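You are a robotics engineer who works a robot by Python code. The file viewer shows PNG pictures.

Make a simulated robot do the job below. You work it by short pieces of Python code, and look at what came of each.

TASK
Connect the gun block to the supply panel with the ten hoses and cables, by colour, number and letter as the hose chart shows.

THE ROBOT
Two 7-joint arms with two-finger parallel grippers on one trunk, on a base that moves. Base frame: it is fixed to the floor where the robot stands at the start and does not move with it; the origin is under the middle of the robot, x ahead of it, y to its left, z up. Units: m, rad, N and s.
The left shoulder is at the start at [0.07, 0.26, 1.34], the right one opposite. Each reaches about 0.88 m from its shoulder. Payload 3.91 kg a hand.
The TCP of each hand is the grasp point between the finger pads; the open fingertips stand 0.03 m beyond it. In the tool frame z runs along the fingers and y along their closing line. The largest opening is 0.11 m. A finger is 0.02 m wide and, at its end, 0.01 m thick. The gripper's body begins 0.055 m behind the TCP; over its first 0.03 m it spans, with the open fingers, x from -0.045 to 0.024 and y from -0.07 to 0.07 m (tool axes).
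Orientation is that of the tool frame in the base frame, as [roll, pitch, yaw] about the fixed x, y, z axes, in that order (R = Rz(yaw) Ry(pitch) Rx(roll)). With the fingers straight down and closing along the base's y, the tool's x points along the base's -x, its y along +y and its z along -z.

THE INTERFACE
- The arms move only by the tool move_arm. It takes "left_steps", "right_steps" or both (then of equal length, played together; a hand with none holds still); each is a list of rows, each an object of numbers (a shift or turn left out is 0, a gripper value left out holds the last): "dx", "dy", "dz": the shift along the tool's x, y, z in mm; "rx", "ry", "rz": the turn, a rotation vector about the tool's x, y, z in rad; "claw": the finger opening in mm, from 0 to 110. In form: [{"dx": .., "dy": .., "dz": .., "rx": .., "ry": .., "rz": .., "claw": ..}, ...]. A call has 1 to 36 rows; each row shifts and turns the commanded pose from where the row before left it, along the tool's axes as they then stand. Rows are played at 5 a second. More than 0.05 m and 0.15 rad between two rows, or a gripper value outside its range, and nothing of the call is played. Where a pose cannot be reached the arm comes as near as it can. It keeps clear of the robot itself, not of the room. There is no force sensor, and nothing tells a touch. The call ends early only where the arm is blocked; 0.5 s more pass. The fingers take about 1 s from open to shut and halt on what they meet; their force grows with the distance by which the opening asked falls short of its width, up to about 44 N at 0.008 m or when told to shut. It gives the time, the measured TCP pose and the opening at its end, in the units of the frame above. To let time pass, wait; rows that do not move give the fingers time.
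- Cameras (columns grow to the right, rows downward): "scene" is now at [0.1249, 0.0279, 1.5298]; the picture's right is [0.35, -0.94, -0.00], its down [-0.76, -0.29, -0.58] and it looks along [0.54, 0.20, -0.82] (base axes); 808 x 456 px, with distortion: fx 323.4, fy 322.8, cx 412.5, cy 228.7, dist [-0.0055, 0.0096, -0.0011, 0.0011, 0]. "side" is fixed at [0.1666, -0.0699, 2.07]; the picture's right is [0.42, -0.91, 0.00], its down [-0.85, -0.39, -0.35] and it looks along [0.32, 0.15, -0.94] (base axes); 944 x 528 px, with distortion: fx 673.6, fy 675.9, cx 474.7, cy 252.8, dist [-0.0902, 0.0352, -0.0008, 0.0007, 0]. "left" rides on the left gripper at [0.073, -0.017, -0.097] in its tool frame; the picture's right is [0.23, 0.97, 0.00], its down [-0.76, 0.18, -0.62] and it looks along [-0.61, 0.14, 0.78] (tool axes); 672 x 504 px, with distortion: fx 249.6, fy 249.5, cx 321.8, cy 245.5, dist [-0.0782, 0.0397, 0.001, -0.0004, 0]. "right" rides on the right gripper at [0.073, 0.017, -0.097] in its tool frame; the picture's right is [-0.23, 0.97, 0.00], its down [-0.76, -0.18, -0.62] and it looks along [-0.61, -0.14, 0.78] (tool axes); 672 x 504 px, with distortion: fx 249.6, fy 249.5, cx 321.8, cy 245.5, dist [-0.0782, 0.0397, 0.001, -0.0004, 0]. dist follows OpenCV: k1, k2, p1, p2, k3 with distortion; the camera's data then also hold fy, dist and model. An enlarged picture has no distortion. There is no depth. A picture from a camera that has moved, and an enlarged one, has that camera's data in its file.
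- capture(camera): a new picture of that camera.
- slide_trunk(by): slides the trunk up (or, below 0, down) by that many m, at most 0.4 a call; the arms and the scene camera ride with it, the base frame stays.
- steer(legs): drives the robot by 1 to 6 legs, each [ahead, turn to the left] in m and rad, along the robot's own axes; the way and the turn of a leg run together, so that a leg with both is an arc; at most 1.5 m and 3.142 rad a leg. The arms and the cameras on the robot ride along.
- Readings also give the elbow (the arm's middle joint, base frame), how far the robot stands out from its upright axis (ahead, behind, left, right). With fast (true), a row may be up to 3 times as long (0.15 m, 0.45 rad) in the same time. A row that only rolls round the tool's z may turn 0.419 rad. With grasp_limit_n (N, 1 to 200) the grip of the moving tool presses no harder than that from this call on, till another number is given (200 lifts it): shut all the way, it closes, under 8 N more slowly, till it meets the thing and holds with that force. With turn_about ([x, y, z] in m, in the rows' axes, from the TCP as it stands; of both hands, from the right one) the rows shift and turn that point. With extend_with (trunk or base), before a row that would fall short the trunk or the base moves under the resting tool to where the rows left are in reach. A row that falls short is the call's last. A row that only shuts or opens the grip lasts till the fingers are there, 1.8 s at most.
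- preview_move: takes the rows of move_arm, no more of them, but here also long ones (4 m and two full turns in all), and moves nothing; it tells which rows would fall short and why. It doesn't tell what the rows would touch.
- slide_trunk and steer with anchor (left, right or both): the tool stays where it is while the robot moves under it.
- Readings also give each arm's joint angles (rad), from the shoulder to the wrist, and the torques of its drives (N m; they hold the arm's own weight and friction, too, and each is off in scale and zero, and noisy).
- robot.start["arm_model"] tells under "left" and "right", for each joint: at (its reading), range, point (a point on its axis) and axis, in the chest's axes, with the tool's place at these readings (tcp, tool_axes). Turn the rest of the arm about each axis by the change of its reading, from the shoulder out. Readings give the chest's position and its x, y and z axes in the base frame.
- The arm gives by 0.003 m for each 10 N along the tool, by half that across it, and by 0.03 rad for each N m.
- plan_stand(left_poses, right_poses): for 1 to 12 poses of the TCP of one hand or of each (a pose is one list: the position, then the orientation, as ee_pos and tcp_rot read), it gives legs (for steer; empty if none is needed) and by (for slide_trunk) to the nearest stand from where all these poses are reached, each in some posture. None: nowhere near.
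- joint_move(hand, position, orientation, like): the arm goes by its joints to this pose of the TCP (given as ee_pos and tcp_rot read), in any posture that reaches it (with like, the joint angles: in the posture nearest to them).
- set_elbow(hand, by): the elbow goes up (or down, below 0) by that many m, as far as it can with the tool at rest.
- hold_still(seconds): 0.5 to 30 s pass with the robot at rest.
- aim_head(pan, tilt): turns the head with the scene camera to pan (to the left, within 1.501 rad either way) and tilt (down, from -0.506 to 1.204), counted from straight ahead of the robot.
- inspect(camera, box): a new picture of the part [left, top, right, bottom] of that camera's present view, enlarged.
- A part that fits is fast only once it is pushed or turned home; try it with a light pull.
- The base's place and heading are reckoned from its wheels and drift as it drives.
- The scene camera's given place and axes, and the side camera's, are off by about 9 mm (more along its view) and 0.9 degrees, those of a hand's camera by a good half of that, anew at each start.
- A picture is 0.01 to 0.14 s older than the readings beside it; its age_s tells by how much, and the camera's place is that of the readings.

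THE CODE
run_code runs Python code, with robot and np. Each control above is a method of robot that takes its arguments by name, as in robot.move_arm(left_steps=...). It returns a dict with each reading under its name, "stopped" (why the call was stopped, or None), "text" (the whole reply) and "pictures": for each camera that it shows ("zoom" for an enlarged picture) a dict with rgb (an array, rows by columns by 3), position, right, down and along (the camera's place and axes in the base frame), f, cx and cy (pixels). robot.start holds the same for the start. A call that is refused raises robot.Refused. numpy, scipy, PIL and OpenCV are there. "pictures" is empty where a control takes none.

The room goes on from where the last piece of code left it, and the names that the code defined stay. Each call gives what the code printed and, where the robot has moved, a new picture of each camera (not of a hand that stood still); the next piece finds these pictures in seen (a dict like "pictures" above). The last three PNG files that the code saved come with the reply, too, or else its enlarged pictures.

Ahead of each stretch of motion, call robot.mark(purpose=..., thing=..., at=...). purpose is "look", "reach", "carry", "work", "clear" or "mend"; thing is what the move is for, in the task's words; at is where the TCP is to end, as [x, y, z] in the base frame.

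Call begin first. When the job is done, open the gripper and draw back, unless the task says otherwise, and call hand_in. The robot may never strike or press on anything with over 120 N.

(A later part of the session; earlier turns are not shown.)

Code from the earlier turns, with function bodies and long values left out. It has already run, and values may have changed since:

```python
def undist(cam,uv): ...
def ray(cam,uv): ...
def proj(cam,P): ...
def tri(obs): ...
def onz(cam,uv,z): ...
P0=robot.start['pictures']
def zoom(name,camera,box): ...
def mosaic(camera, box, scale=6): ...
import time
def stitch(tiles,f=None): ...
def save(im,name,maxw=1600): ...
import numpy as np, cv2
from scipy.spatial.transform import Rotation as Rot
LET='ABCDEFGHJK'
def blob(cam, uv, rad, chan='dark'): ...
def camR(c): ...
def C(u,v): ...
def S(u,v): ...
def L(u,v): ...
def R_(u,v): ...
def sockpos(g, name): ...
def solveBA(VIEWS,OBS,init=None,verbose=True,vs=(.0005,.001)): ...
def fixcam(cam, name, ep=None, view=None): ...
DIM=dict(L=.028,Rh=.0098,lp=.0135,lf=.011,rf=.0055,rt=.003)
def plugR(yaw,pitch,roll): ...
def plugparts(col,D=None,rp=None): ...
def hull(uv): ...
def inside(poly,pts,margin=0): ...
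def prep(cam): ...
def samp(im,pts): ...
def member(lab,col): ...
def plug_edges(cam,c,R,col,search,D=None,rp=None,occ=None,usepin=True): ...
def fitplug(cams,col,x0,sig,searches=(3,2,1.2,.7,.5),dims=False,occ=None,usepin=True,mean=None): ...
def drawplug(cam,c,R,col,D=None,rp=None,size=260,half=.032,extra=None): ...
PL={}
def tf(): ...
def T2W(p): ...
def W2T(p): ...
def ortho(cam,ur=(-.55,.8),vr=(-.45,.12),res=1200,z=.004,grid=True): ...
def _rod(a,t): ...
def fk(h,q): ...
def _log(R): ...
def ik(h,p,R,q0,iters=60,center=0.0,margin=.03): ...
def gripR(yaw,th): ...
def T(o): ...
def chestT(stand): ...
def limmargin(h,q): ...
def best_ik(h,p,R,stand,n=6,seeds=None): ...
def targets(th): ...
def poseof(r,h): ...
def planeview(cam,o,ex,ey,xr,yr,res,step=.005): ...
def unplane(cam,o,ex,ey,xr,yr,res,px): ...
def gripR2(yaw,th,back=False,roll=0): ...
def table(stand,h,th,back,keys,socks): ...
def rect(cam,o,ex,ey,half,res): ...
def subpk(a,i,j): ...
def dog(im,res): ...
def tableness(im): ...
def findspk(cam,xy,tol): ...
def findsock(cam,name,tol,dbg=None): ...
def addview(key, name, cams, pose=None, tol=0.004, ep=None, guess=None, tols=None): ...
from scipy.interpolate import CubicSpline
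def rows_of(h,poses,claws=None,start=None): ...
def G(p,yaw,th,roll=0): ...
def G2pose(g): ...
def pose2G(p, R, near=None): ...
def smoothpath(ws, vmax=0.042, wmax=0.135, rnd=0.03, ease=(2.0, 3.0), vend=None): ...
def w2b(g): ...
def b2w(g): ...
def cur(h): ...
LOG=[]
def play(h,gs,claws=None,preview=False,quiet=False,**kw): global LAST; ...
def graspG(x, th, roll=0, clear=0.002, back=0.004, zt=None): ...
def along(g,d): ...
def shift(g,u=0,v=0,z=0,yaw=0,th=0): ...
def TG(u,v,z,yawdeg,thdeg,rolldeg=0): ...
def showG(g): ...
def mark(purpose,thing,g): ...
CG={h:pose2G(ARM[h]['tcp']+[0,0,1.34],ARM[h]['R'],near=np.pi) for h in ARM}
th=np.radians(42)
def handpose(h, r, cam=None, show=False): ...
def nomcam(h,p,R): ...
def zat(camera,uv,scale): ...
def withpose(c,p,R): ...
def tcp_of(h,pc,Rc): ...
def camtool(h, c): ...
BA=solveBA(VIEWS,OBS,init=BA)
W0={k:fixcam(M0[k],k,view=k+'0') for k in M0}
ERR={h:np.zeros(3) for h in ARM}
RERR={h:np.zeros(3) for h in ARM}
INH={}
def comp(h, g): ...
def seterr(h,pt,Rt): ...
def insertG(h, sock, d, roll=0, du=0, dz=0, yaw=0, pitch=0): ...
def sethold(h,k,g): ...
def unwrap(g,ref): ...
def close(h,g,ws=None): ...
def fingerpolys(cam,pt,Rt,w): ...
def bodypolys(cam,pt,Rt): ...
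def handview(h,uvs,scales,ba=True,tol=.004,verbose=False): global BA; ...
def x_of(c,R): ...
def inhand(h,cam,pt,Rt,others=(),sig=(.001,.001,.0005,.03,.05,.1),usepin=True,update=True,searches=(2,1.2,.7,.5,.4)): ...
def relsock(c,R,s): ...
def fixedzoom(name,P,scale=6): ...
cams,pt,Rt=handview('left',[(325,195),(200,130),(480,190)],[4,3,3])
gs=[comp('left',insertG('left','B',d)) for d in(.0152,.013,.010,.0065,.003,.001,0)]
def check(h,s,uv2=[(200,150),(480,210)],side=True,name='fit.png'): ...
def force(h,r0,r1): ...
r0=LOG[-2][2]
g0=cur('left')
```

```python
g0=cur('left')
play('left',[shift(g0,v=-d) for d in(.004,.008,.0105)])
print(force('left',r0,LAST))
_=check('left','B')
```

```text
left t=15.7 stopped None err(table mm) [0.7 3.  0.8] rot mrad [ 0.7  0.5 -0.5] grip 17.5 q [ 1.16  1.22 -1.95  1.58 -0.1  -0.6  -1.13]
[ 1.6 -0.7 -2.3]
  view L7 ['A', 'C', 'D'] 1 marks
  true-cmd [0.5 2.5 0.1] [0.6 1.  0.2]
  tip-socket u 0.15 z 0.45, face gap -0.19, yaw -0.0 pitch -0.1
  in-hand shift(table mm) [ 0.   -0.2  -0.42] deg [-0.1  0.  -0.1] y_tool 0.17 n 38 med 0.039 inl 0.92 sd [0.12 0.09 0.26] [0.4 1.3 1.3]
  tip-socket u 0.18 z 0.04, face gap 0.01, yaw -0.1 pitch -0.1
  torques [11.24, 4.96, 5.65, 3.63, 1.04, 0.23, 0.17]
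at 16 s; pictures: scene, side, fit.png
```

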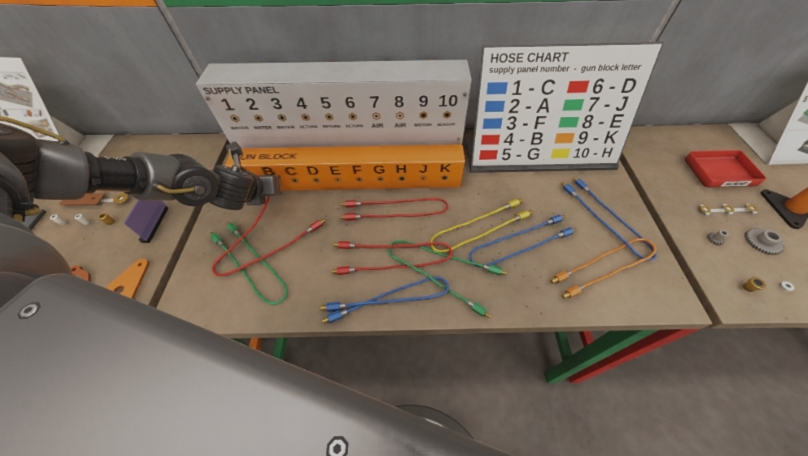

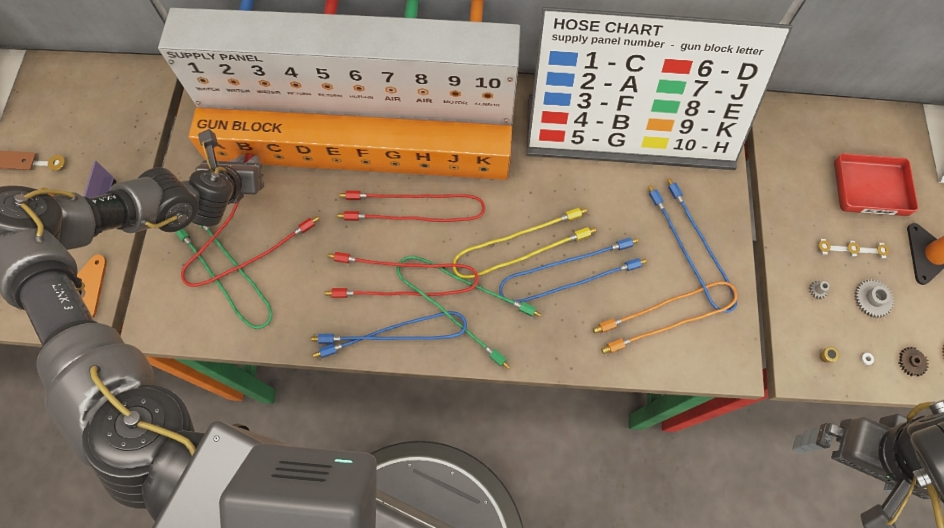

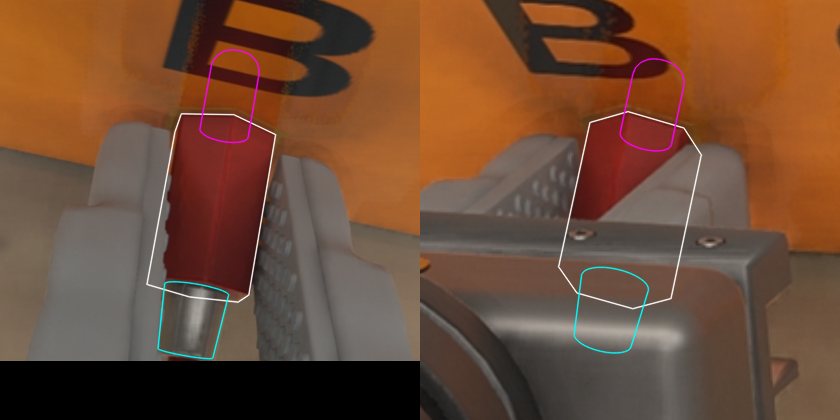

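```python
lib11=r'''
def coarse(cam,col,uv0,rad=.04,yaws=None):
    res=1500;o=T2W([uv0[0],uv0[1],.009]);Rt=tf()[1]
    s=np.arange(-int((rad+.035)*res),int((rad+.035)*res)+1)/res;X,Y=np.meshgrid(s,s)
    uv=proj(cam,(o+X[...,None]*Rt[:,0]+Y[...,None]*Rt[:,1]).reshape(-1,3)).reshape(*X.shape,2).astype(np.float32)
    im=cv2.remap(cv2.GaussianBlur(cam['rgb'],(0,0),1),uv[...,0],uv[...,1],cv2.INTER_LINEAR)
    lab=cv2.cvtColor(im.astype(np.float32)/255,cv2.COLOR_RGB2Lab);mc=member(lab,col).astype(np.float32);mb=member(lab,'brass').astype(np.float32)
    ms=(np.hypot(lab[...,1],lab[...,2])<11).astype(np.float32)*(lab[...,0]>35)
    k=int(.033*res);Yk,Xk=np.mgrid[-k:k+1,-k:k+1]/res;best=None;msk=np.hypot(X,Y)<rad
    for ya in (np.radians(np.arange(-180,180,4)) if yaws is None else yaws):
        a=-Xk*np.sin(ya)+Yk*np.cos(ya);b=np.abs(Xk*np.cos(ya)+Yk*np.sin(ya));nrm=lambda m:(m/m.sum()).astype(np.float32)
        body=nrm((np.abs(a)<.0135)&(b<.008));ring=nrm((np.abs(a)<.019)&(b<.014)&~((np.abs(a)<.016)&(b<.0108)))
        sc=cv2.filter2D(mc,-1,body-.8*ring)+.35*cv2.filter2D(mb,-1,nrm((a>.017)&(a<.027)&(b<.003)))+.35*cv2.filter2D(ms.astype(np.float32),-1,nrm((a<-.016)&(a>-.024)&(b<.004)))
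        sc[~msk]=-9;i,j=np.unravel_index(sc.argmax(),sc.shape)
        if best is None or sc[i,j]>best[0]:best=(sc[i,j],uv0[0]+X[i,j],uv0[1]+Y[i,j],ya)
    return best
def locate(k,col,uv0,rad=.03,names=('side','scene'),extra=(),yaws=None,z=.0087):
    P=T2W([uv0[0],uv0[1],.009]);cams=[fixcam(fixedzoom(n,P),n) for n in names]+list(extra)
    bs=[coarse(c,col,uv0,rad,yaws) for c in cams];b=max(bs,key=lambda b:b[0]);print('  coarse',[np.round(b,3).tolist() for b in bs])
    x,inf=fitplug(cams,col,[*T2W([b[1],b[2],z]),BA['g'][2]+b[3],0,0],[.005,.005,.003,.2,.15,.3])
    PL[k]=dict(col=col,x=x,cams=cams);report(k,inf)
    return [drawplug(c,*inf['un'][:2],col,size=360,half=.045) for c in cams]
def report(k,inf):
    x=PL[k]['x'];print(' ',k,(W2T(x[:3])*1e3).round(1),np.degrees(x[3:6]-[BA['g'][2],0,0]).round(1),'n',inf['n'],'med %.3f inl %.2f'%(inf['med'],inf['inl']),'sd',(inf['sd'][:3]*1e3).round(2))
def topview(name='top.png',ur=(-.42,.8),vr=(-.45,.12),cam='side',res=1000,scale=2):
    c=fixcam(zat(cam,proj(fixcam(P0[cam] if cam=='side' else robot.capture(camera='scene')['pictures']['scene'],cam),T2W([np.mean(ur),np.mean(vr),0]))[0],scale),cam)
    save(ortho(c,ur,vr,res),name);return c
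def scenefix():
    # refresh the head camera's own pose from sockets and marks
    pass
'''
exec(lib11)
ims=locate('R1b','red',(-.06,-.12));save(np.hstack(ims),'fit.png')
topview(ur=(-.42,.3),res=1300)
```

```text
coarse [[1.59, -0.075, -0.127, -0.838], [1.493, -0.075, -0.128, -0.838]]
  R1b [ -76.3 -127.8    8.5] [-49.   -0.5  -0.9] n 335 med 0.048 inl 0.97 sd [0.06 0.06 0.12]
at 16 s; pictures: fit.png, top.png
```

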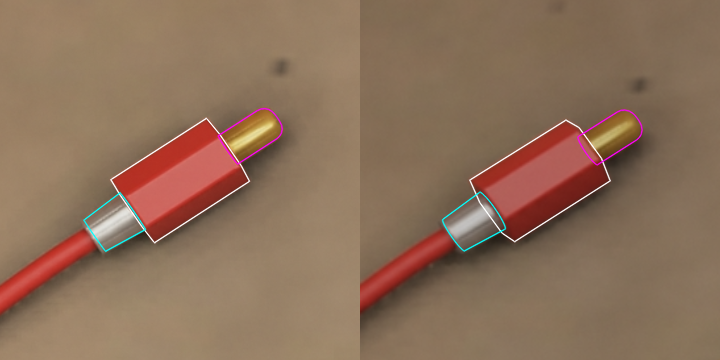

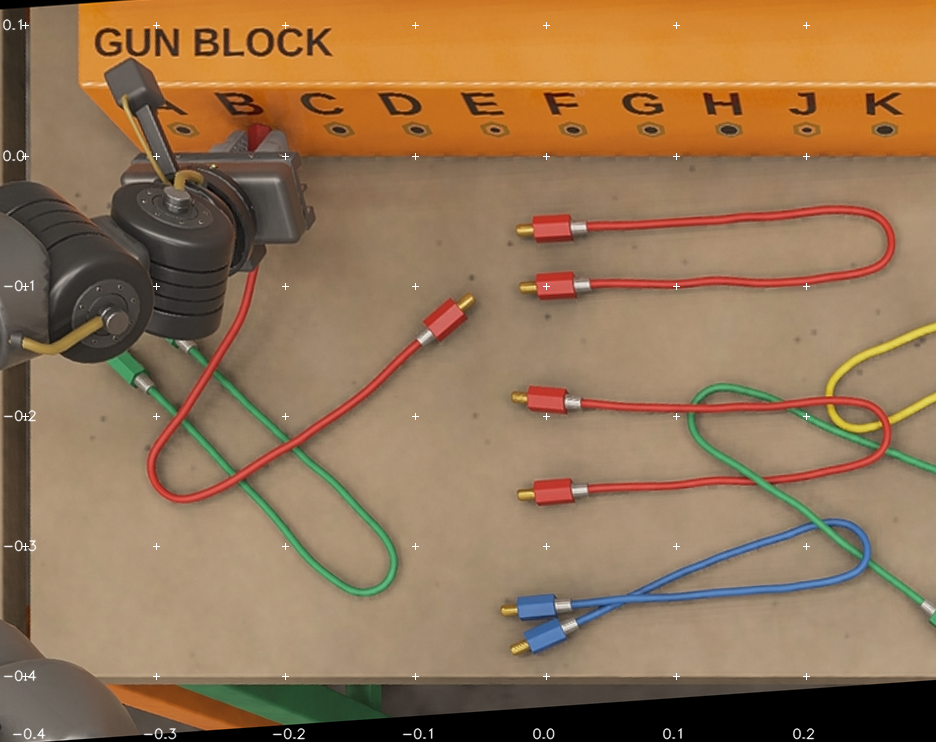

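```python
lib12=r'''
OPEN=34
def release(h,thing,d=.045,opening=OPEN,to=None):
    g0=cur(h);g1=along(g0,-d) if to is None else to;mark('clear',thing,g1)
    path=smoothpath([g0,g1],vmax=.025,ease=(1.5,1))
    play(h,[g0]+path,[opening]+[None]*len(path),quiet=True);INH.pop(h,None);ERR[h]=np.zeros(3);RERR[h]=np.zeros(3)
def reachpath(h,g,via=(),app=.05,rnd=.035):
    ws=[cur(h)]+list(via)+[along(g,-app),g]
    path=smoothpath(ws,rnd=rnd,ease=(1.5,4.5))
    return path
def grab(h,k,thing,g,via=(),app=.05,opening=OPEN,rnd=.035):
    mark('reach',thing,g);path=reachpath(h,g,via,app,rnd)
    w0=LAST[h+'_grip_width']*1e3;n=len(path)
    claws=[None]*n if abs(w0-opening)<1.5 else list(np.interp(np.arange(n),[0,max(1,n*.5)],[w0+(opening-w0)*.2,opening]))
    r=play(h,path+[path[-1]],claws+[0]);sethold(h,k,g);return r[h+'_grip_width']
def aftergrab(h,k,names=('side','scene'),name='fit.png',uvs=None):
    cx=325 if h=='left' else 318
    cams,pt,Rt=handview(h,[(cx,205)]+(uvs or [(130,120),(330,70),(540,120)]),[4,2.6,2.6,2.6])
    x=PL[k]['x'];I=INH[h];c=Rt.T@(x[:3]-pt);c[1]=0;I['c']=c
    gt=pose2G(pt,Rt,near=x[3]);I['R']=Rt.T@plugR(gt[3],x[4],gt[5])
    oth=[fixcam(fixedzoom(n,x[:3]),n) for n in names]
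    c,R,ims=inhand(h,cams[0],pt,Rt,oth,sig=(.001,.001,.0003,.008,.015,.05));save(np.hstack(ims),name)
    print('  in tool: c',(I['c']*1e3).round(2),'tilt to axis %.1f'%np.degrees(np.arctan2(I['R'][2,0],I['R'][0,0])),'skew %.1f'%np.degrees(I['R'][1,0]),'grip %.1f'%(LAST[h+'_grip_width']*1e3))
    return cams
'''
exec(lib12)
release('left','red hose plug in B')
gG=graspG(PL['R1b']['x'],th)
w=grab('left','R1b','red hose, second plug',gG,app=.055)
cams=aftergrab('left','R1b')
```

```text
left t=20.8 stopped None err(table mm) [0.8 0.3 1.2] rot mrad [ 0.4 -2.3 -0.3] grip 17.3 q [ 1.12  1.23 -2.06  1.73  0.07 -0.14 -1.81]
  view L8 [] 1 marks
  true-cmd [-0.1  0.2  0.9] [ 0.5 -1.9 -0.3]
  in-hand shift(table mm) [ 0.18 -0.17  0.48] deg [0.  0.7 0.5] y_tool 0.25 n 222 med 0.086 inl 0.86 sd [0.07 0.07 0.13] [0.2 0.4 1.4]
  in tool: c [-2.39  0.25 28.71] tilt to axis 42.0 skew -0.0 grip 17.3
at 21 s; pictures: scene, left, side, fit.png
```

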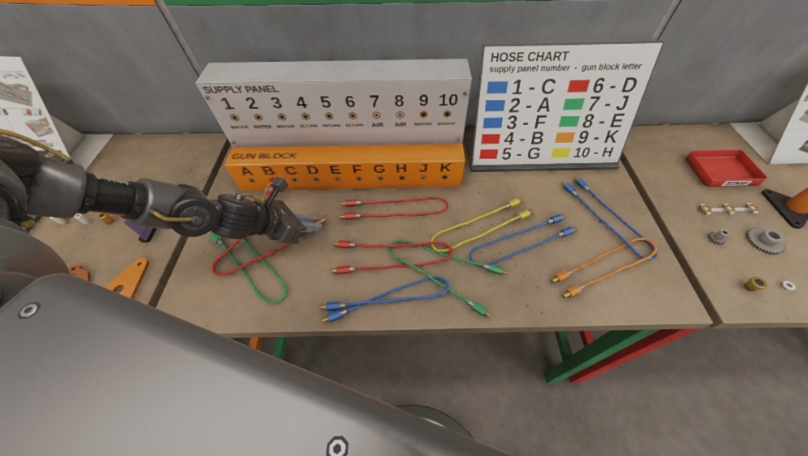

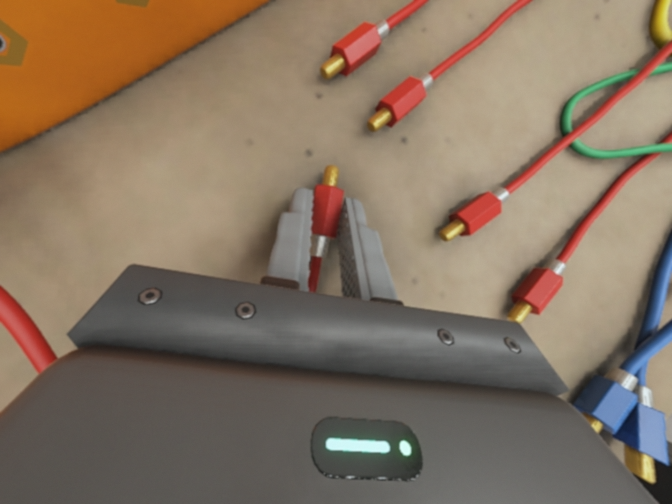

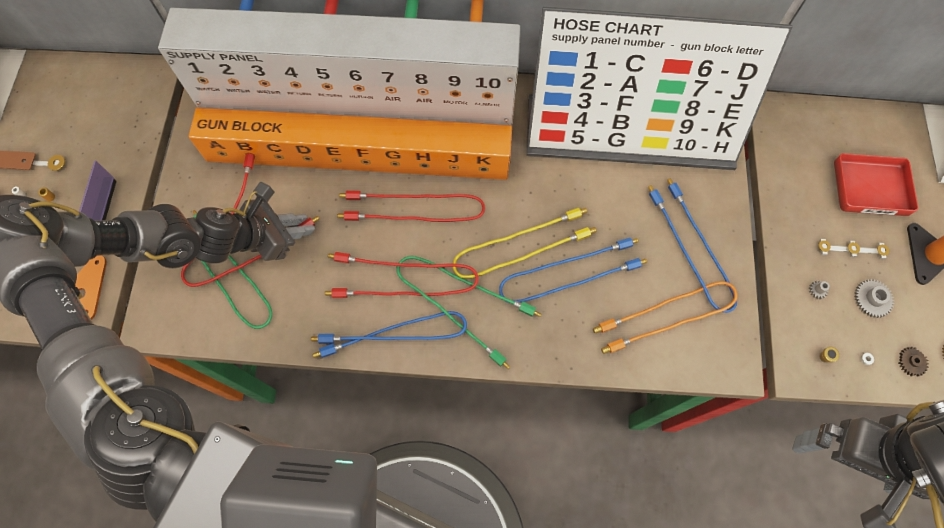

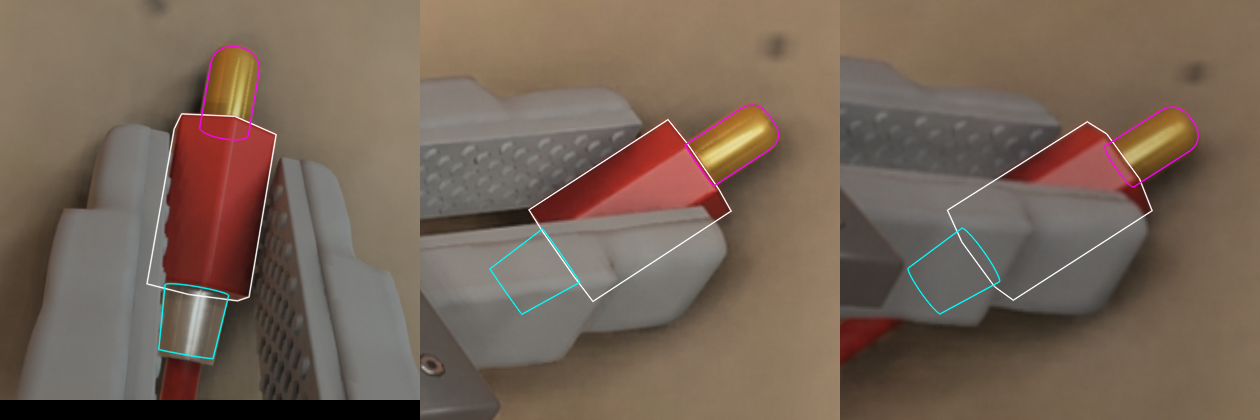

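```python
lib13=r'''
def carrypath(h,s,via,roll=0,d0=.0205,run=.03,vmax=.036,rnd=.04,turns=0):
    g0=cur(h);gi=insertG(h,s,d0,roll);gi[3]+=2*np.pi*turns;ga=shift(gi,v=-run)
    ws=[g0]+list(via)+[ga,gi];r=list(rnd) if hasattr(rnd,'__len__') else [rnd]*len(via)
    return smoothpath(ws,vmax=vmax,rnd=r+[.016],ease=(2.5,4))
def carry(h,s,thing,via,roll=0,preview=False,**kw):
    path=carrypath(h,s,via,roll,**kw);INH[h].update(sock=s,roll=roll)
    if preview:return play(h,path,preview=True)
    mark('carry',thing,insertG(h,s,0,roll));return play(h,path)
def sockuvs(h,s):
    p,R=G2pose(CG[h]);cam=fixcam(withpose(P0[h],*nomcam(h,p,R)),h);Rt=tf()[1];out=[]
    for du in(-.085,.085):
        uv=proj(cam,sockpos(BA['g'],s)+Rt[:,0]*du)[0];out.append(tuple(np.clip(uv,[0,0],[672,504])))
    return out
def align(h,names=('side',),name='fit.png',usepin=None):
    I=INH[h];s=I['sock'];cx=325 if h=='left' else 318
    cams,pt,Rt=handview(h,[(cx,188)]+sockuvs(h,s),[4,3,3])
    c,R=pt+Rt@I['c'],Rt@I['R'];relsock(c,R,s)
    oth=[fixcam(fixedzoom(n,c),n) for n in names]
    c,R,ims=inhand(h,cams[0],pt,Rt,oth,sig=(.001,.001,.0003,.008,.012,.03),update=False,usepin=(s not in LET) if usepin is None else usepin);relsock(c,R,s)
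    I['alt']=(Rt.T@(c-pt),Rt.T@R);I['r0']=LAST
    save(np.hstack(ims),name);return cams
def usealt(h,w=1.):
    I=INH[h];I['c']=I['c']+(I['alt'][0]-I['c'])*w;I['R']=Rot.from_rotvec(_log(I['alt'][1]@I['R'].T)*w).as_matrix()@I['R']
def gapnow(h):
    I=INH[h];p,R=poseof(LAST,h);t,Rf,_,_=fk(h,np.array(LAST[h+'_joint angles']))
    g=b2w(pose2G(p,R,near=CG[h][3]));p,R=G2pose(g);f=p+R@(I['c']+I['R'][:,0]*DIM['L']/2)
    return -((f-sockpos(BA['g'],I['sock']))@tf()[1][:,1])
def push(h,thing,over=.0105,pull=.0035,du=0,dz=0,names=('side',),stage=True):
    I=INH[h];s=I['sock'];ref=cur(h)[3]
    g=lambda d:unwrap(comp(h,insertG(h,s,d,I['roll'],du,dz)),ref)
    mark('work',thing,g(0))
    first=[g(d) for d in(.0185,.0162,.0135,.0100)]
    rest=[g(d) for d in(.0055,.0005,-.0045,-.0085,-over)]
    if stage:
        play(h,first+[g(.007)],quiet=True);gp=gapnow(h);print('  entered: gap %.1f'%(gp*1e3))
        if gp>.011:print('PIN DID NOT ENTER');return False
        play(h,rest[1:],quiet=True)
    else: play(h,first+rest,quiet=True)
    gp=gapnow(h);print('  pressed: gap %.1f'%(gp*1e3),'force',force(h,I['r0'],LAST))
    if gp>.002:print('NOT HOME');return False
    play(h,[g(d) for d in(-.006,0,pull)],quiet=True);print('  pulled: gap %.1f'%(gapnow(h)*1e3),'force',force(h,I['r0'],LAST))
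    return seated(h,names)
def seated(h,names=('side',)):
    I=INH[h];s=I['sock'];cx=325 if h=='left' else 318
    cams,pt,Rt=handview(h,[(cx,195)]+sockuvs(h,s),[4,3,3]);c=pt+Rt@I['c']
    oth=[fixcam(fixedzoom(n,c),n) for n in names]
    c,R,ims=inhand(h,cams[0],pt,Rt,oth,update=False,sig=(.002,.002,.0005,.01,.02,.03),usepin=False);d=relsock(c,R,s)
    save(np.hstack(ims),'seat.png');return abs(DIM['lp']*1e3-d[1])<.9
'''
exec(lib13)
g0=cur('left')
via=[shift(g0,u=.0,v=.012,z=.05,yaw=.15),TG(-.087,-.06,.2,-5,42)]
carry('left','4','red hose plug to supply socket 4',via)
cams=align('left',names=('side','scene'))
```

```text
left t=23.6 stopped None err(table mm) [-0.8  0.6  0.5] rot mrad [ 2.5 -1.2 -3.2] grip 17.3 q [ 1.59  1.06 -1.84  1.68 -0.83 -0.6  -0.75]
  view L9 ['3', '4', '5', '6'] 0 marks
  true-cmd [-0.4  0.9  0.3] [ 3.3 -1.7 -4.9]
  tip-socket u -0.06 z 0.30, face gap 19.36, yaw -0.3 pitch 0.2
  in-hand shift(table mm) [-0.    0.14 -0.18] deg [-0.1  0.8  0. ] y_tool 0.25 n 109 med 0.066 inl 0.94 sd [0.08 0.1  0.16] [0.3 0.4 1.3]
  tip-socket u -0.01 z 0.52, face gap 19.22, yaw -0.4 pitch 1.0
at 24 s; pictures: scene, left, side, fit.png
```

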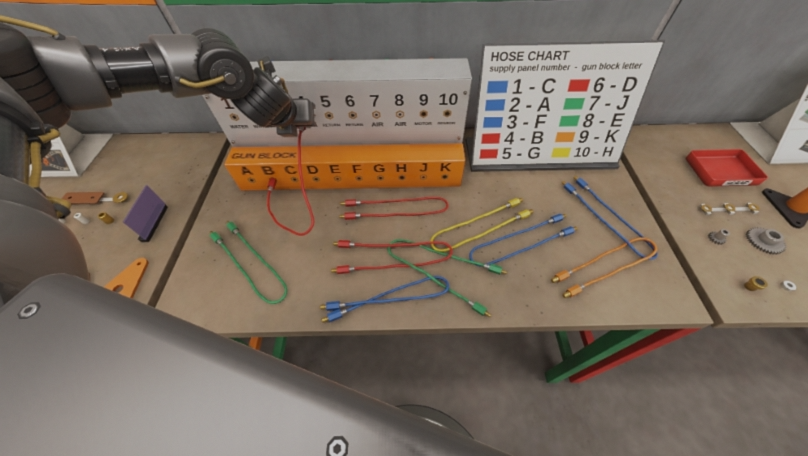

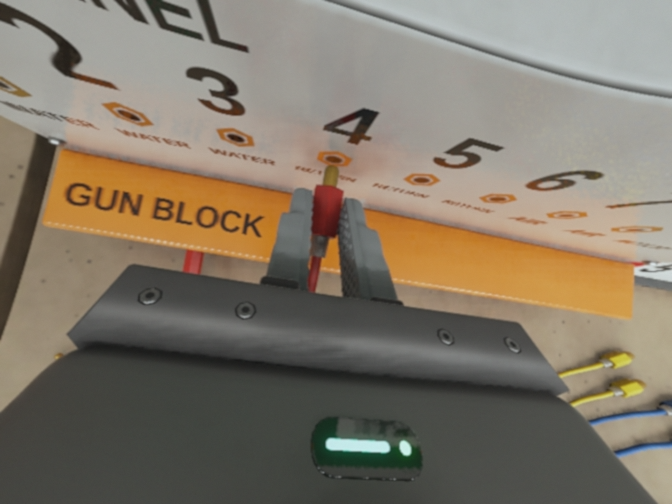

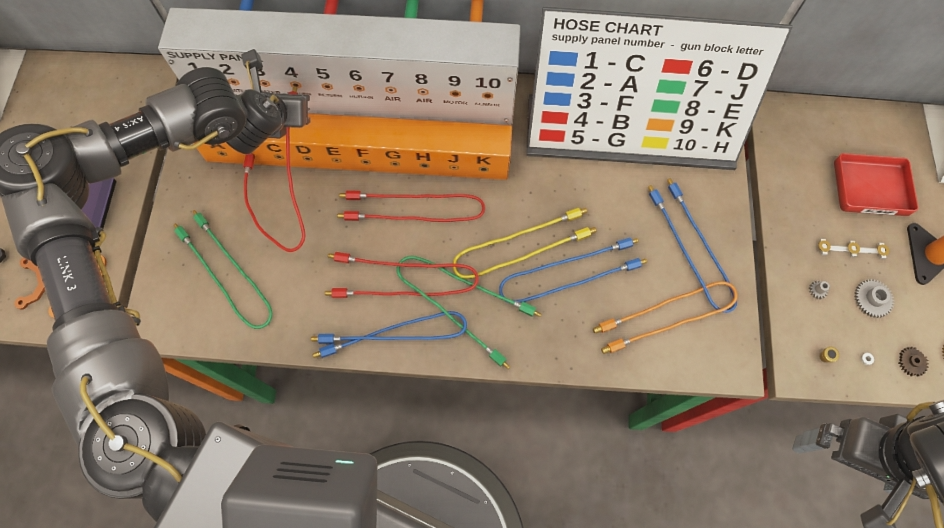

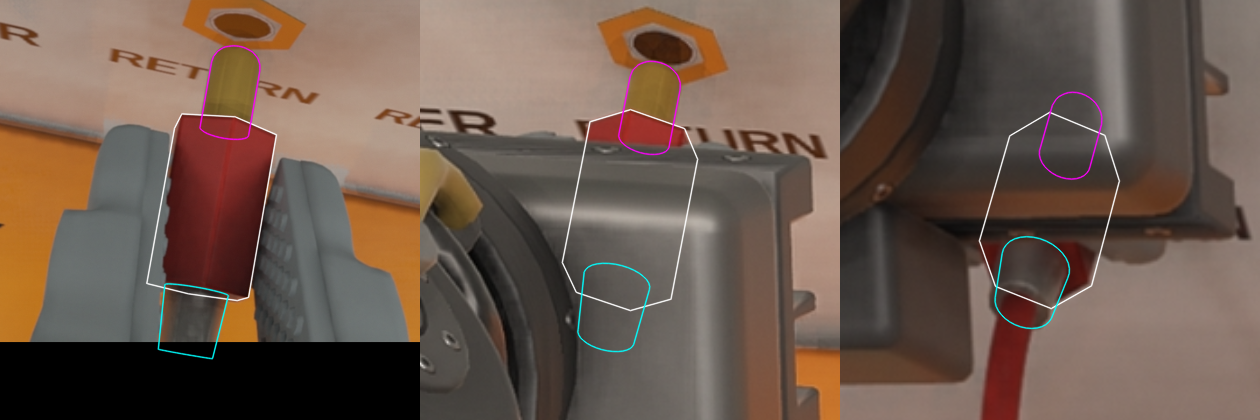

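```python
usealt('left',.5)
ok=push('left','red hose plug into supply socket 4');print(ok)
sd=fixcam(zat('side',(285,185),3),'side');sn=fixcam(zat('scene',(300,180),3),'scene')
save(sd['rgb'],'a.png');save(sn['rgb'],'b.png')
```

```text
entered: gap 10.7
  pressed: gap -1.3 force [-0.3 18.6  0.2]
  pulled: gap -0.2 force [ 1.8 -8.8  0.2]
  view L10 [] 0 marks
  true-cmd [-0.3  4.2 -0.4] [10.4 -2.4  3. ]
  in-hand shift(table mm) [-0.08 -0.06 -0.03] deg [-0.1  0.1  0.6] y_tool 0.16 n 18 med 0.019 inl 0.94 sd [0.19 0.11 0.48] [0.5 1.1 1.4]
  tip-socket u -0.20 z -0.41, face gap 0.04, yaw 0.3 pitch 0.5
True
at 27 s; pictures: scene, left, side, seat.png, a.png, b.png
```

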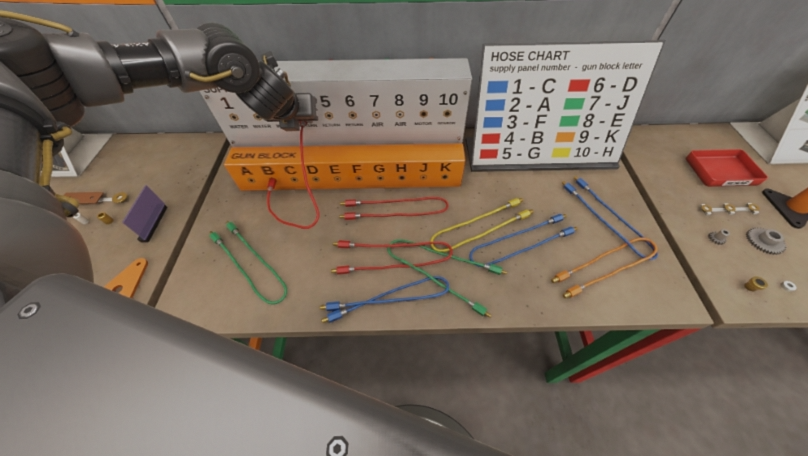

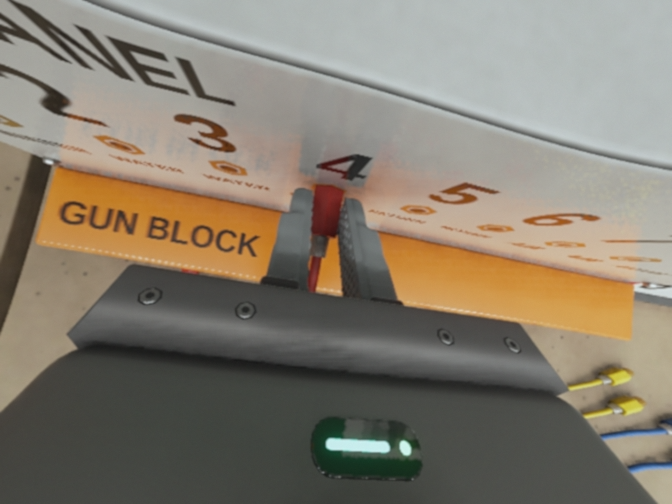

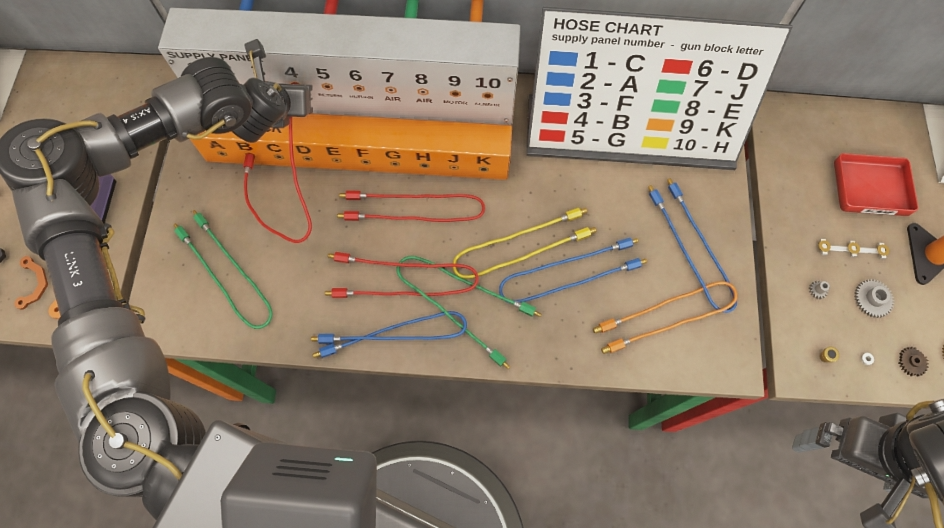

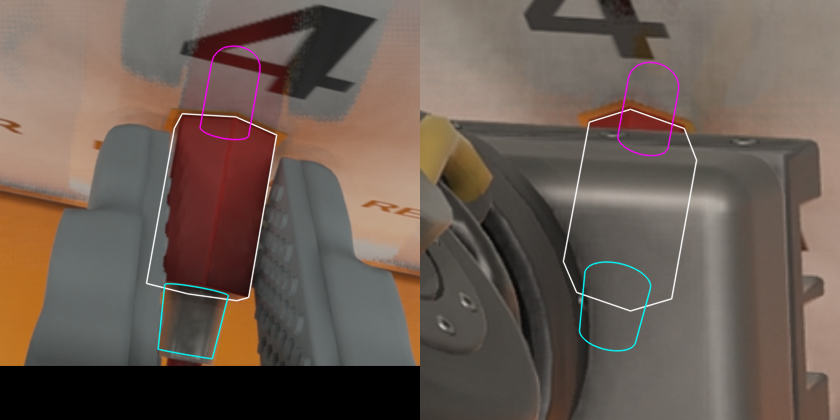

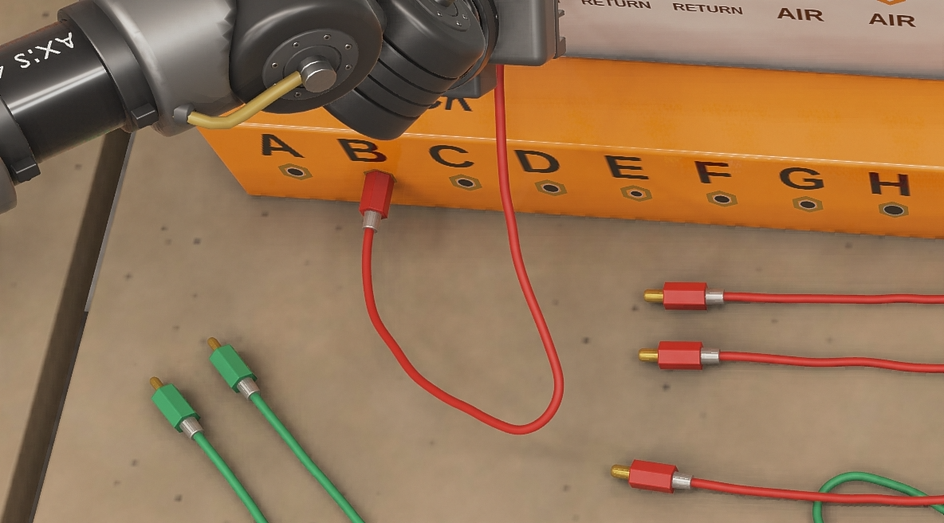

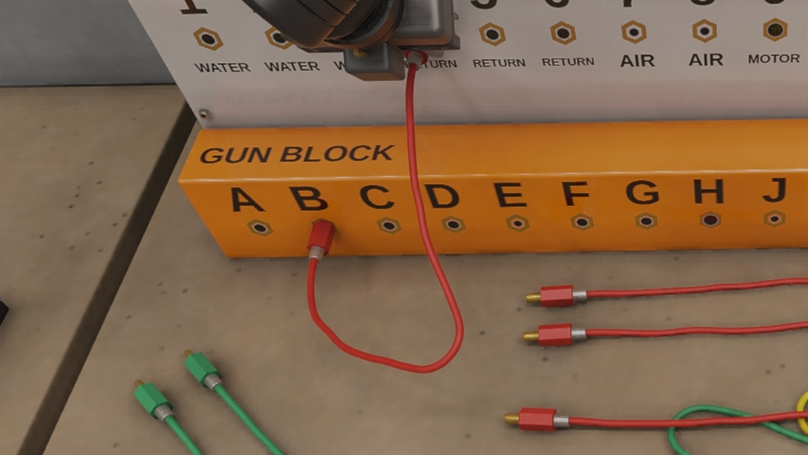

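```python
from scipy.interpolate import splprep,splev
def curve3d(camA,ptsA,camB,ptsB,n=16):
    def dense(p,m):
        tck,_=splprep(np.array(p,float).T,s=0,k=3);return np.array(splev(np.linspace(0,1,m),tck)).T
    A=dense(ptsA,n);B=dense(ptsB,300);rb=[ray(camB,b) for b in B];C_=np.zeros((n,300));Pp=np.zeros((n,300,3))
    for i,a in enumerate(A):
        for j,b in enumerate(B):
            p,e=tri([(camA,a),(camB,b)]);C_[i,j]=e[0]+abs(i/(n-1)-j/299)*.004;Pp[i,j]=p
    return np.array([W2T(Pp[i,C_[i].argmin()]) for i in range(n)])
L1=curve3d(sd,[(501,70),(501,130),(506,200),(520,270),(545,330),(560,385),(545,420),(515,430),(450,400),(400,358),(370,300),(370,228)],sn,[(410,85),(411,130),(416,190),(430,255),(452,300),(461,335),(445,362),(420,370),(370,357),(330,335),(312,300),(315,262)])
print((L1*1e3).round())
```

```text
[[ -80.   -7.  201.]
 [ -82.  -25.  180.]
 [ -77.  -54.  177.]
 [ -72.  -79.  170.]
 [ -76.  -88.  128.]
 [ -69. -108.  111.]
 [ -56. -131.  103.]
 [ -44. -158.   99.]
 [ -48. -183.   90.]
 [ -74. -192.   85.]
 [-103. -180.   78.]
 [-135. -157.   64.]
 [-163. -134.   55.]
 [-178. -112.   64.]
 [-206.  -64.   26.]
 [-207.  -34.   33.]]
at 27 s; pictures: none, as the robot has not moved
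```

```python
lib14=r'''
def expm(w):
    a=np.linalg.norm(w,axis=-1)[...,None,None];K=np.zeros(w.shape[:-1]+(3,3))
    K[...,0,1]=-w[...,2];K[...,0,2]=w[...,1];K[...,1,0]=w[...,2];K[...,1,2]=-w[...,0];K[...,2,0]=-w[...,1];K[...,2,1]=w[...,0]
    a=np.maximum(a,1e-9);return np.eye(3)+np.sin(a)/a*K+(1-np.cos(a))/a**2*(K@K)
class Rod:
    # table frame; body 0 = held plug, body N+1 = free plug; local x runs from the held end to the free end
    def __init__(s,line,ya,yb,EI=.002,w=.04,mp=.012,mu=.6,N=20,GJ=.7):
        line=np.array(line,float);d=np.r_[0,np.cumsum(np.linalg.norm(np.diff(line,axis=0),axis=1))]
        cs=CubicSpline(d,line);t=np.linspace(0,d[-1],600);pp=cs(t);dd=np.r_[0,np.cumsum(np.linalg.norm(np.diff(pp,axis=0),axis=1))]
        P=cs(np.interp(np.linspace(0,dd[-1],N+1),dd,t));s.len=np.linalg.norm(np.diff(P,axis=0),axis=1);s.N=N
        ang=np.r_[ya+np.pi/2+np.pi,np.arctan2(*np.diff(P,axis=0)[:,::-1].T),yb+np.pi/2]
        s.R=expm(np.c_[np.zeros((N+2,2)),ang]);s.rest=np.einsum('nji,njk->nik',s.R[:-1],s.R[1:]);s.x0=np.r_[P[0],.0085]
        s.k=EI/s.len.mean()*np.array([GJ,1,1]);s.mu=mu
        loc=[];body=[];m=[];rad=[]
        for i in range(N):loc.append([s.len[i],0,0]);body.append(i+1);m.append(w*s.len[i]);rad.append(.0033)
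        for x in(.011,.039):
            for y in(-1,1):
                for z in(-1,1):loc.append([x,y*.0075,z*.0075]);body.append(N+1);m.append(mp/8);rad.append(.001)
        loc.append([.05,0,0]);body.append(N+1);m.append(0);rad.append(.004)
        s.loc,s.body,s.m,s.rad=map(np.array,(loc,body,m,rad));s.mask=(s.body[:,None]>np.arange(N+1)[None]).astype(float)
        s.X=s.pts(s.R)[0];s.fn=np.zeros(len(s.m));s.target=None
    def pts(s,R):
        J=s.x0+np.vstack([np.zeros(3),np.cumsum(R[1:-1,:,0]*s.len[:,None],0)])
        return J[s.body-1]+np.einsum('nij,nj->ni',R[s.body],s.loc),J
    def contacts(s,X):
        out=[(np.maximum(0,s.rad-X[:,2]),np.tile([0,0,1.],(len(X),1)))]
        for v0,z1,u0,u1 in((0,.1,-.31,.31),(.07,.28,-.31,.31),(.06,.3,.35,.78)):
            D=np.stack([X[:,1]-v0,z1-X[:,2],X[:,0]-u0,u1-X[:,0]],1)+s.rad[:,None];j=D.argmin(1)
            out.append((np.maximum(0,D.min(1)),np.array([[0,-1.,0],[0,0,1],[-1,0,0],[1,0,0]])[j]))
        return out
    def energy(s,R,Xp,grad=False):
        X,J=s.pts(R);rel=np.einsum('nji,njk->nik',R[:-1],R[1:]);th=Rot.from_matrix(np.einsum('nji,njk->nik',s.rest,rel)).as_rotvec()
        kc=300.;E=.5*(s.k*th*th).sum()+9.81*(s.m*X[:,2]).sum();g=np.zeros_like(X);g[:,2]=9.81*s.m;H=np.zeros((len(X),3,3))
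        for pen,n in s.contacts(X):
            E+=.5*kc*(pen**2).sum();g-=kc*pen[:,None]*n;H+=kc*(pen>0)[:,None,None]*n[:,:,None]*n[:,None,:]
        d=(X-Xp)[:,:2];nr=np.sqrt((d*d).sum(1)+(1.5e-4)**2);E+=(s.mu*s.fn*nr).sum();c=s.mu*s.fn/nr;g[:,:2]+=c[:,None]*d;H[:,0,0]+=c;H[:,1,1]+=c
        if s.target is not None:
            e=X[s.N:s.N+8]-s.target;E+=.5*100*(e*e).sum();g[s.N:s.N+8]+=100*e;H[s.N:s.N+8]+=100*np.eye(3)
        if not grad:return E
        r=(X[:,None]-J[None])*s.mask[...,None];A=np.zeros((len(X),3,s.N+1,3))
        A[:,0,:,1]=r[...,2];A[:,0,:,2]=-r[...,1];A[:,1,:,0]=-r[...,2];A[:,1,:,2]=r[...,0];A[:,2,:,0]=r[...,1];A[:,2,:,1]=-r[...,0];A=A.reshape(len(X),3,-1)
        G_=np.einsum('ni,nij->j',g,A)+np.einsum('nij,nj->ni',R[1:],s.k*th).ravel();HH=A.reshape(-1,A.shape[2]).T@(H@A).reshape(-1,A.shape[2])
        HH+=np.eye(len(G_))*s.k.mean();return E,G_,HH
    def apply(s,R,dw):
        dR=expm(dw.reshape(-1,3));R2=R.copy();acc=np.eye(3)
        for i in range(s.N+1):acc=acc@dR[i];R2[i+1]=acc@R[i+1]
        return R2
    def step(s,c=None,Rp=None,iters=22):
        Xp=s.X.copy()
        if c is not None:s.R[0]=Rp@np.diag([-1,-1,1]);s.x0=c-Rp[:,0]*.025
        for it in range(iters):
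            E,G_,H=s.energy(s.R,Xp,True);dw=-np.linalg.solve(H,G_);a=min(1,.3/max(1e-9,np.abs(dw).max()))
            for _ in range(8):
                R2=s.apply(s.R,dw*a);E2=s.energy(R2,Xp)
                if E2<E:s.R=R2;break
                a*=.4
            X=s.pts(s.R)[0];s.fn=.6*s.fn+.4*np.minimum(300*np.maximum(0,s.rad-X[:,2]),.15)
            if E-E2<2e-9 and it>6:break
        s.X=s.pts(s.R)[0]
    def follow(s,poses,ds=.006):
        # poses: plug (u,v,z,yaw,pitch,roll) in the table frame, yaw 0 = pin toward the panel
        for a,b in zip(poses[:-1],poses[1:]):
            a,b=np.array(a,float),np.array(b,float);n=int(np.ceil(max(np.linalg.norm(b[:3]-a[:3]),.12*np.linalg.norm(b[3:]-a[3:]))/ds))
            for t in np.arange(1,n+1)/max(n,1):
                x=a+(b-a)*t;s.step(x[:3],plugR(x[3]+np.pi/2,x[4],x[5]))
    def free(s):
        c=s.X[s.N:s.N+8].mean(0);R=s.R[-1];return c,np.degrees([np.arctan2(-R[0,0],R[1,0]),np.arcsin(R[2,0]),np.arctan2(R[2,1],R[2,2])])
    def line(s):return np.vstack([s.x0,s.X[:s.N]])
    def fixfree(s,c,Rp):s.target=c-Rp[:,0]*.025+s.loc[s.N:s.N+8]@Rp.T
def plugT(k):
    x=PL[k]['x'];return np.r_[W2T(x[:3]),x[3]-BA['g'][2],0,0]
def ferr(x):return x[:2]-.025*np.array([-np.sin(x[3]),np.cos(x[3])])
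'''
exec(lib14)
def sideT(pts,z=.004):return [W2T(onz(W0['side'],S(*p)[1],BA['g'][8]+z))[:2] for p in pts]
LINES={'R1':sideT([(270,628),(205,697),(130,765),(75,825),(48,870),(52,895),(80,908),(120,890),(190,820),(250,762),(312,708)]),
'R2':sideT([(800,472),(900,472),(1000,471),(1055,480),(1078,512),(1055,538),(1000,546),(920,547),(840,542),(780,540)]),
'R3':sideT([(740,680),(820,689),(920,691),(1000,690),(1045,705),(1056,735),(1030,763),(960,777),(880,779),(760,777)]),
'G1':sideT([(170,660),(205,708),(250,770),(290,835),(330,878),(365,886),(398,868),(403,830),(370,780),(315,718),(260,650)]),
'G2':sideT([(1120,783),(1050,752),(985,720),(930,692),(870,666),(830,668),(809,700),(830,742),(880,778),(960,835),(1020,890)]),
'B1':sideT([(720,918),(820,917),(920,915),(985,910),(1018,885),(1012,850),(975,838),(900,857),(800,884),(710,914)]),
'Y':sideT([(1250,570),(1160,600),(1080,624),(1020,643),(988,680),(1000,715),(1040,723),(1110,698),(1190,668),(1280,632)]),
'B2':sideT([(1400,660),(1300,688),(1220,710),(1160,728),(1132,765),(1150,797),(1200,800),(1290,770),(1390,742),(1450,720)]),
'B3':sideT([(1680,585),(1725,665),(1775,755),(1810,820),(1845,836),(1877,818),(1868,772),(1825,700),(1775,610),(1735,545)]),
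'O':sideT([(1580,835),(1660,802),(1750,772),(1815,747),(1862,752),(1878,785),(1855,815),(1790,845),(1700,872),(1620,898)])}
PL0={k:plugT(k) for k in PL}
PL0['R1b']=np.array([-.1368,-.1655,.009,np.radians(-39.6),0,0])
def mkrod(name,end,**kw):
    a,b=PL0[name+'a'],PL0[name+'b'];ln=[ferr(a)]+LINES[name]+[ferr(b)]
    if end=='b':a,b,ln=b,a,ln[::-1]
    r=Rod(ln,a[3],b[3],**kw);r.start=a.copy()
    for _ in range(4):r.step()
    return r
print({k:round(mkrod(k,'a').len.sum(),3) for k in LINES})
import copy
t=time.time()
for EI,mp,mu in[(.002,.012,.6),(.002,.02,.8),(.001,.012,.6),(.004,.012,.6),(.002,.006,.6)]:
    r=mkrod('R1','a',EI=EI,mp=mp,mu=mu)
    r.follow([r.start,(-.19,-.11,.04,-.33,0,0),(-.203,-.047,.042,0,0,0),(-.203,-.014,.042,0,0,0)])
    c,a=r.free();ln=r.line();tip=ln[ln[:,1].argmin()]
    for s_ in np.linspace(.1,1,14):
        x=np.r_[c,np.radians(a[0])]*(1-s_)+np.array([-.087,.056,.19,0])*s_;x[1]=min(x[1],c[1]+(.056-c[1])*s_**2.5);r.fixfree(x[:3],plugR(x[3]+np.pi/2,0,0));r.step()
    r.step();r.step();l2=r.line()
    print(EI,mp,mu,'free',(c*1e3).round(),a.round(),'U',(tip*1e3).round(),'loop',(l2[[3,6,9,12,15,18]]*1e3).round().tolist())
print(time.time()-t)
```

```text
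{'R1': np.float64(0.491), 'R2': np.float64(0.491), 'R3': np.float64(0.492), 'G1': np.float64(0.49), 'G2': np.float64(0.485), 'B1': np.float64(0.49), 'Y': np.float64(0.483), 'B2': np.float64(0.488), 'B3': np.float64(0.492), 'O': np.float64(0.491)}
0.002 0.012 0.6 free [ -79. -118.    8.] [-56.   1.   0.] U [-279. -262.    3.] loop [[-182.0, -107.0, 53.0], [-134.0, -159.0, 74.0], [-74.0, -197.0, 93.0], [-51.0, -150.0, 113.0], [-77.0, -86.0, 140.0], [-84.0, -20.0, 171.0]]
0.002 0.02 0.8 free [-105. -148.    8.] [-66.   0.   0.] U [-334. -236.    3.] loop [[-182.0, -107.0, 53.0], [-134.0, -159.0, 74.0], [-74.0, -197.0, 93.0], [-51.0, -150.0, 113.0], [-77.0, -86.0, 140.0], [-84.0, -20.0, 171.0]]
0.001 0.012 0.6 free [ -94. -140.    8.] [-59.   0.   0.] U [-313. -250.    3.] loop [[-176.0, -105.0, 42.0], [-117.0, -149.0, 45.0], [-47.0, -171.0, 49.0], [-34.0, -124.0, 78.0], [-68.0, -74.0, 121.0], [-81.0, -17.0, 166.0]]
0.004 0.012 0.6 free [-70. -92.   8.] [-47.   0.   1.] U [-240. -270.    3.] loop [[-185.0, -107.0, 59.0], [-145.0, -161.0, 89.0], [-93.0, -205.0, 117.0], [-65.0, -160.0, 132.0], [-84.0, -91.0, 149.0], [-86.0, -21.0, 173.0]]
0.002 0.006 0.6 free [ -70. -108.    9.] [-52.   2.   0.] U [-257. -268.    3.] loop [[-182.0, -107.0, 53.0], [-134.0, -159.0, 74.0], [-74.0, -197.0, 93.0], [-51.0, -150.0, 113.0], [-77.0, -86.0, 140.0], [-84.0, -20.0, 171.0]]
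10.34197998046875
at 27 s; pictures: none, as the robot has not moved
```

```python
PAR=dict(EI=.0019,mp=.012,mu=.6)
def su(s):return W2T(sockpos(BA['g'],s))[0]
def simblock(name,end,s,via=None,z=.06,roll=0):
    r=mkrod(name,end,**PAR);a=r.start;u=su(s)
    via=via if via is not None else [(a[0]*.85+u*.15,a[1]*.85-.11*.15,z,a[3]*.9,0,0),(u+(a[0]-u)*.12,-.11,z,a[3]*.15,0,roll)]
    tr=[];poses=[a]+via+[(u,-.06,.042,0,0,roll),(u,-.014,.042,0,0,roll)]
    for p,q in zip(poses[:-1],poses[1:]):r.follow([p,q],ds=.008);tr.append(r.line())
    r.step();r.tr=tr;return r
BG=ortho(W0['side'],(-.45,.8),(-.48,.1),400,grid=False)
COL=dict(R=(255,40,40),G=(0,220,60),B=(40,90,255),Y=(255,255,0),O=(255,140,0))
def px(P):return np.stack([(P[:,0]+.45)*400,(.1-P[:,1])*400],1)
def drawrod(im,r,c,th=2):
    cv2.polylines(im,[(px(r.line())*16).astype(np.int32)],False,c,th,cv2.LINE_AA,4)
    X=r.X[r.N:];uv=px(X);cv2.fillConvexPoly(im,(uv[hull(uv)]*16).astype(np.int32),(255,255,255),cv2.LINE_AA,4)
def panel(r,name,title):
    im=(BG*.55).astype(np.uint8)
    for l in r.tr[:-1]:cv2.polylines(im,[(px(l)*16).astype(np.int32)],False,(200,200,200),1,cv2.LINE_AA,4)
    drawrod(im,r,COL[name[0]]);c,a=r.free()
    cv2.putText(im,title+' %s %s'%((c*1e3).round().astype(int),a.round().astype(int)),(4,14),0,.42,(255,255,255),1,cv2.LINE_AA);return im
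t=time.time();ims=[]
for name,s in[('R2','D'),('R2','G'),('R3','D'),('R3','G'),('B1','A'),('B1','F'),('G1','E'),('G2','J'),('Y','H'),('O','K'),('B2','C'),('B3','F')]:
    for end in 'ab':
        r=simblock(name,end,s);ims.append(panel(r,name,name+end+'>'+s))
save(np.vstack([np.hstack(ims[i:i+4]) for i in range(0,len(ims),4)]),'sim.png',2000);print(time.time()-t)
```

```text
74.96680641174316
at 27 s; pictures: sim.png
```

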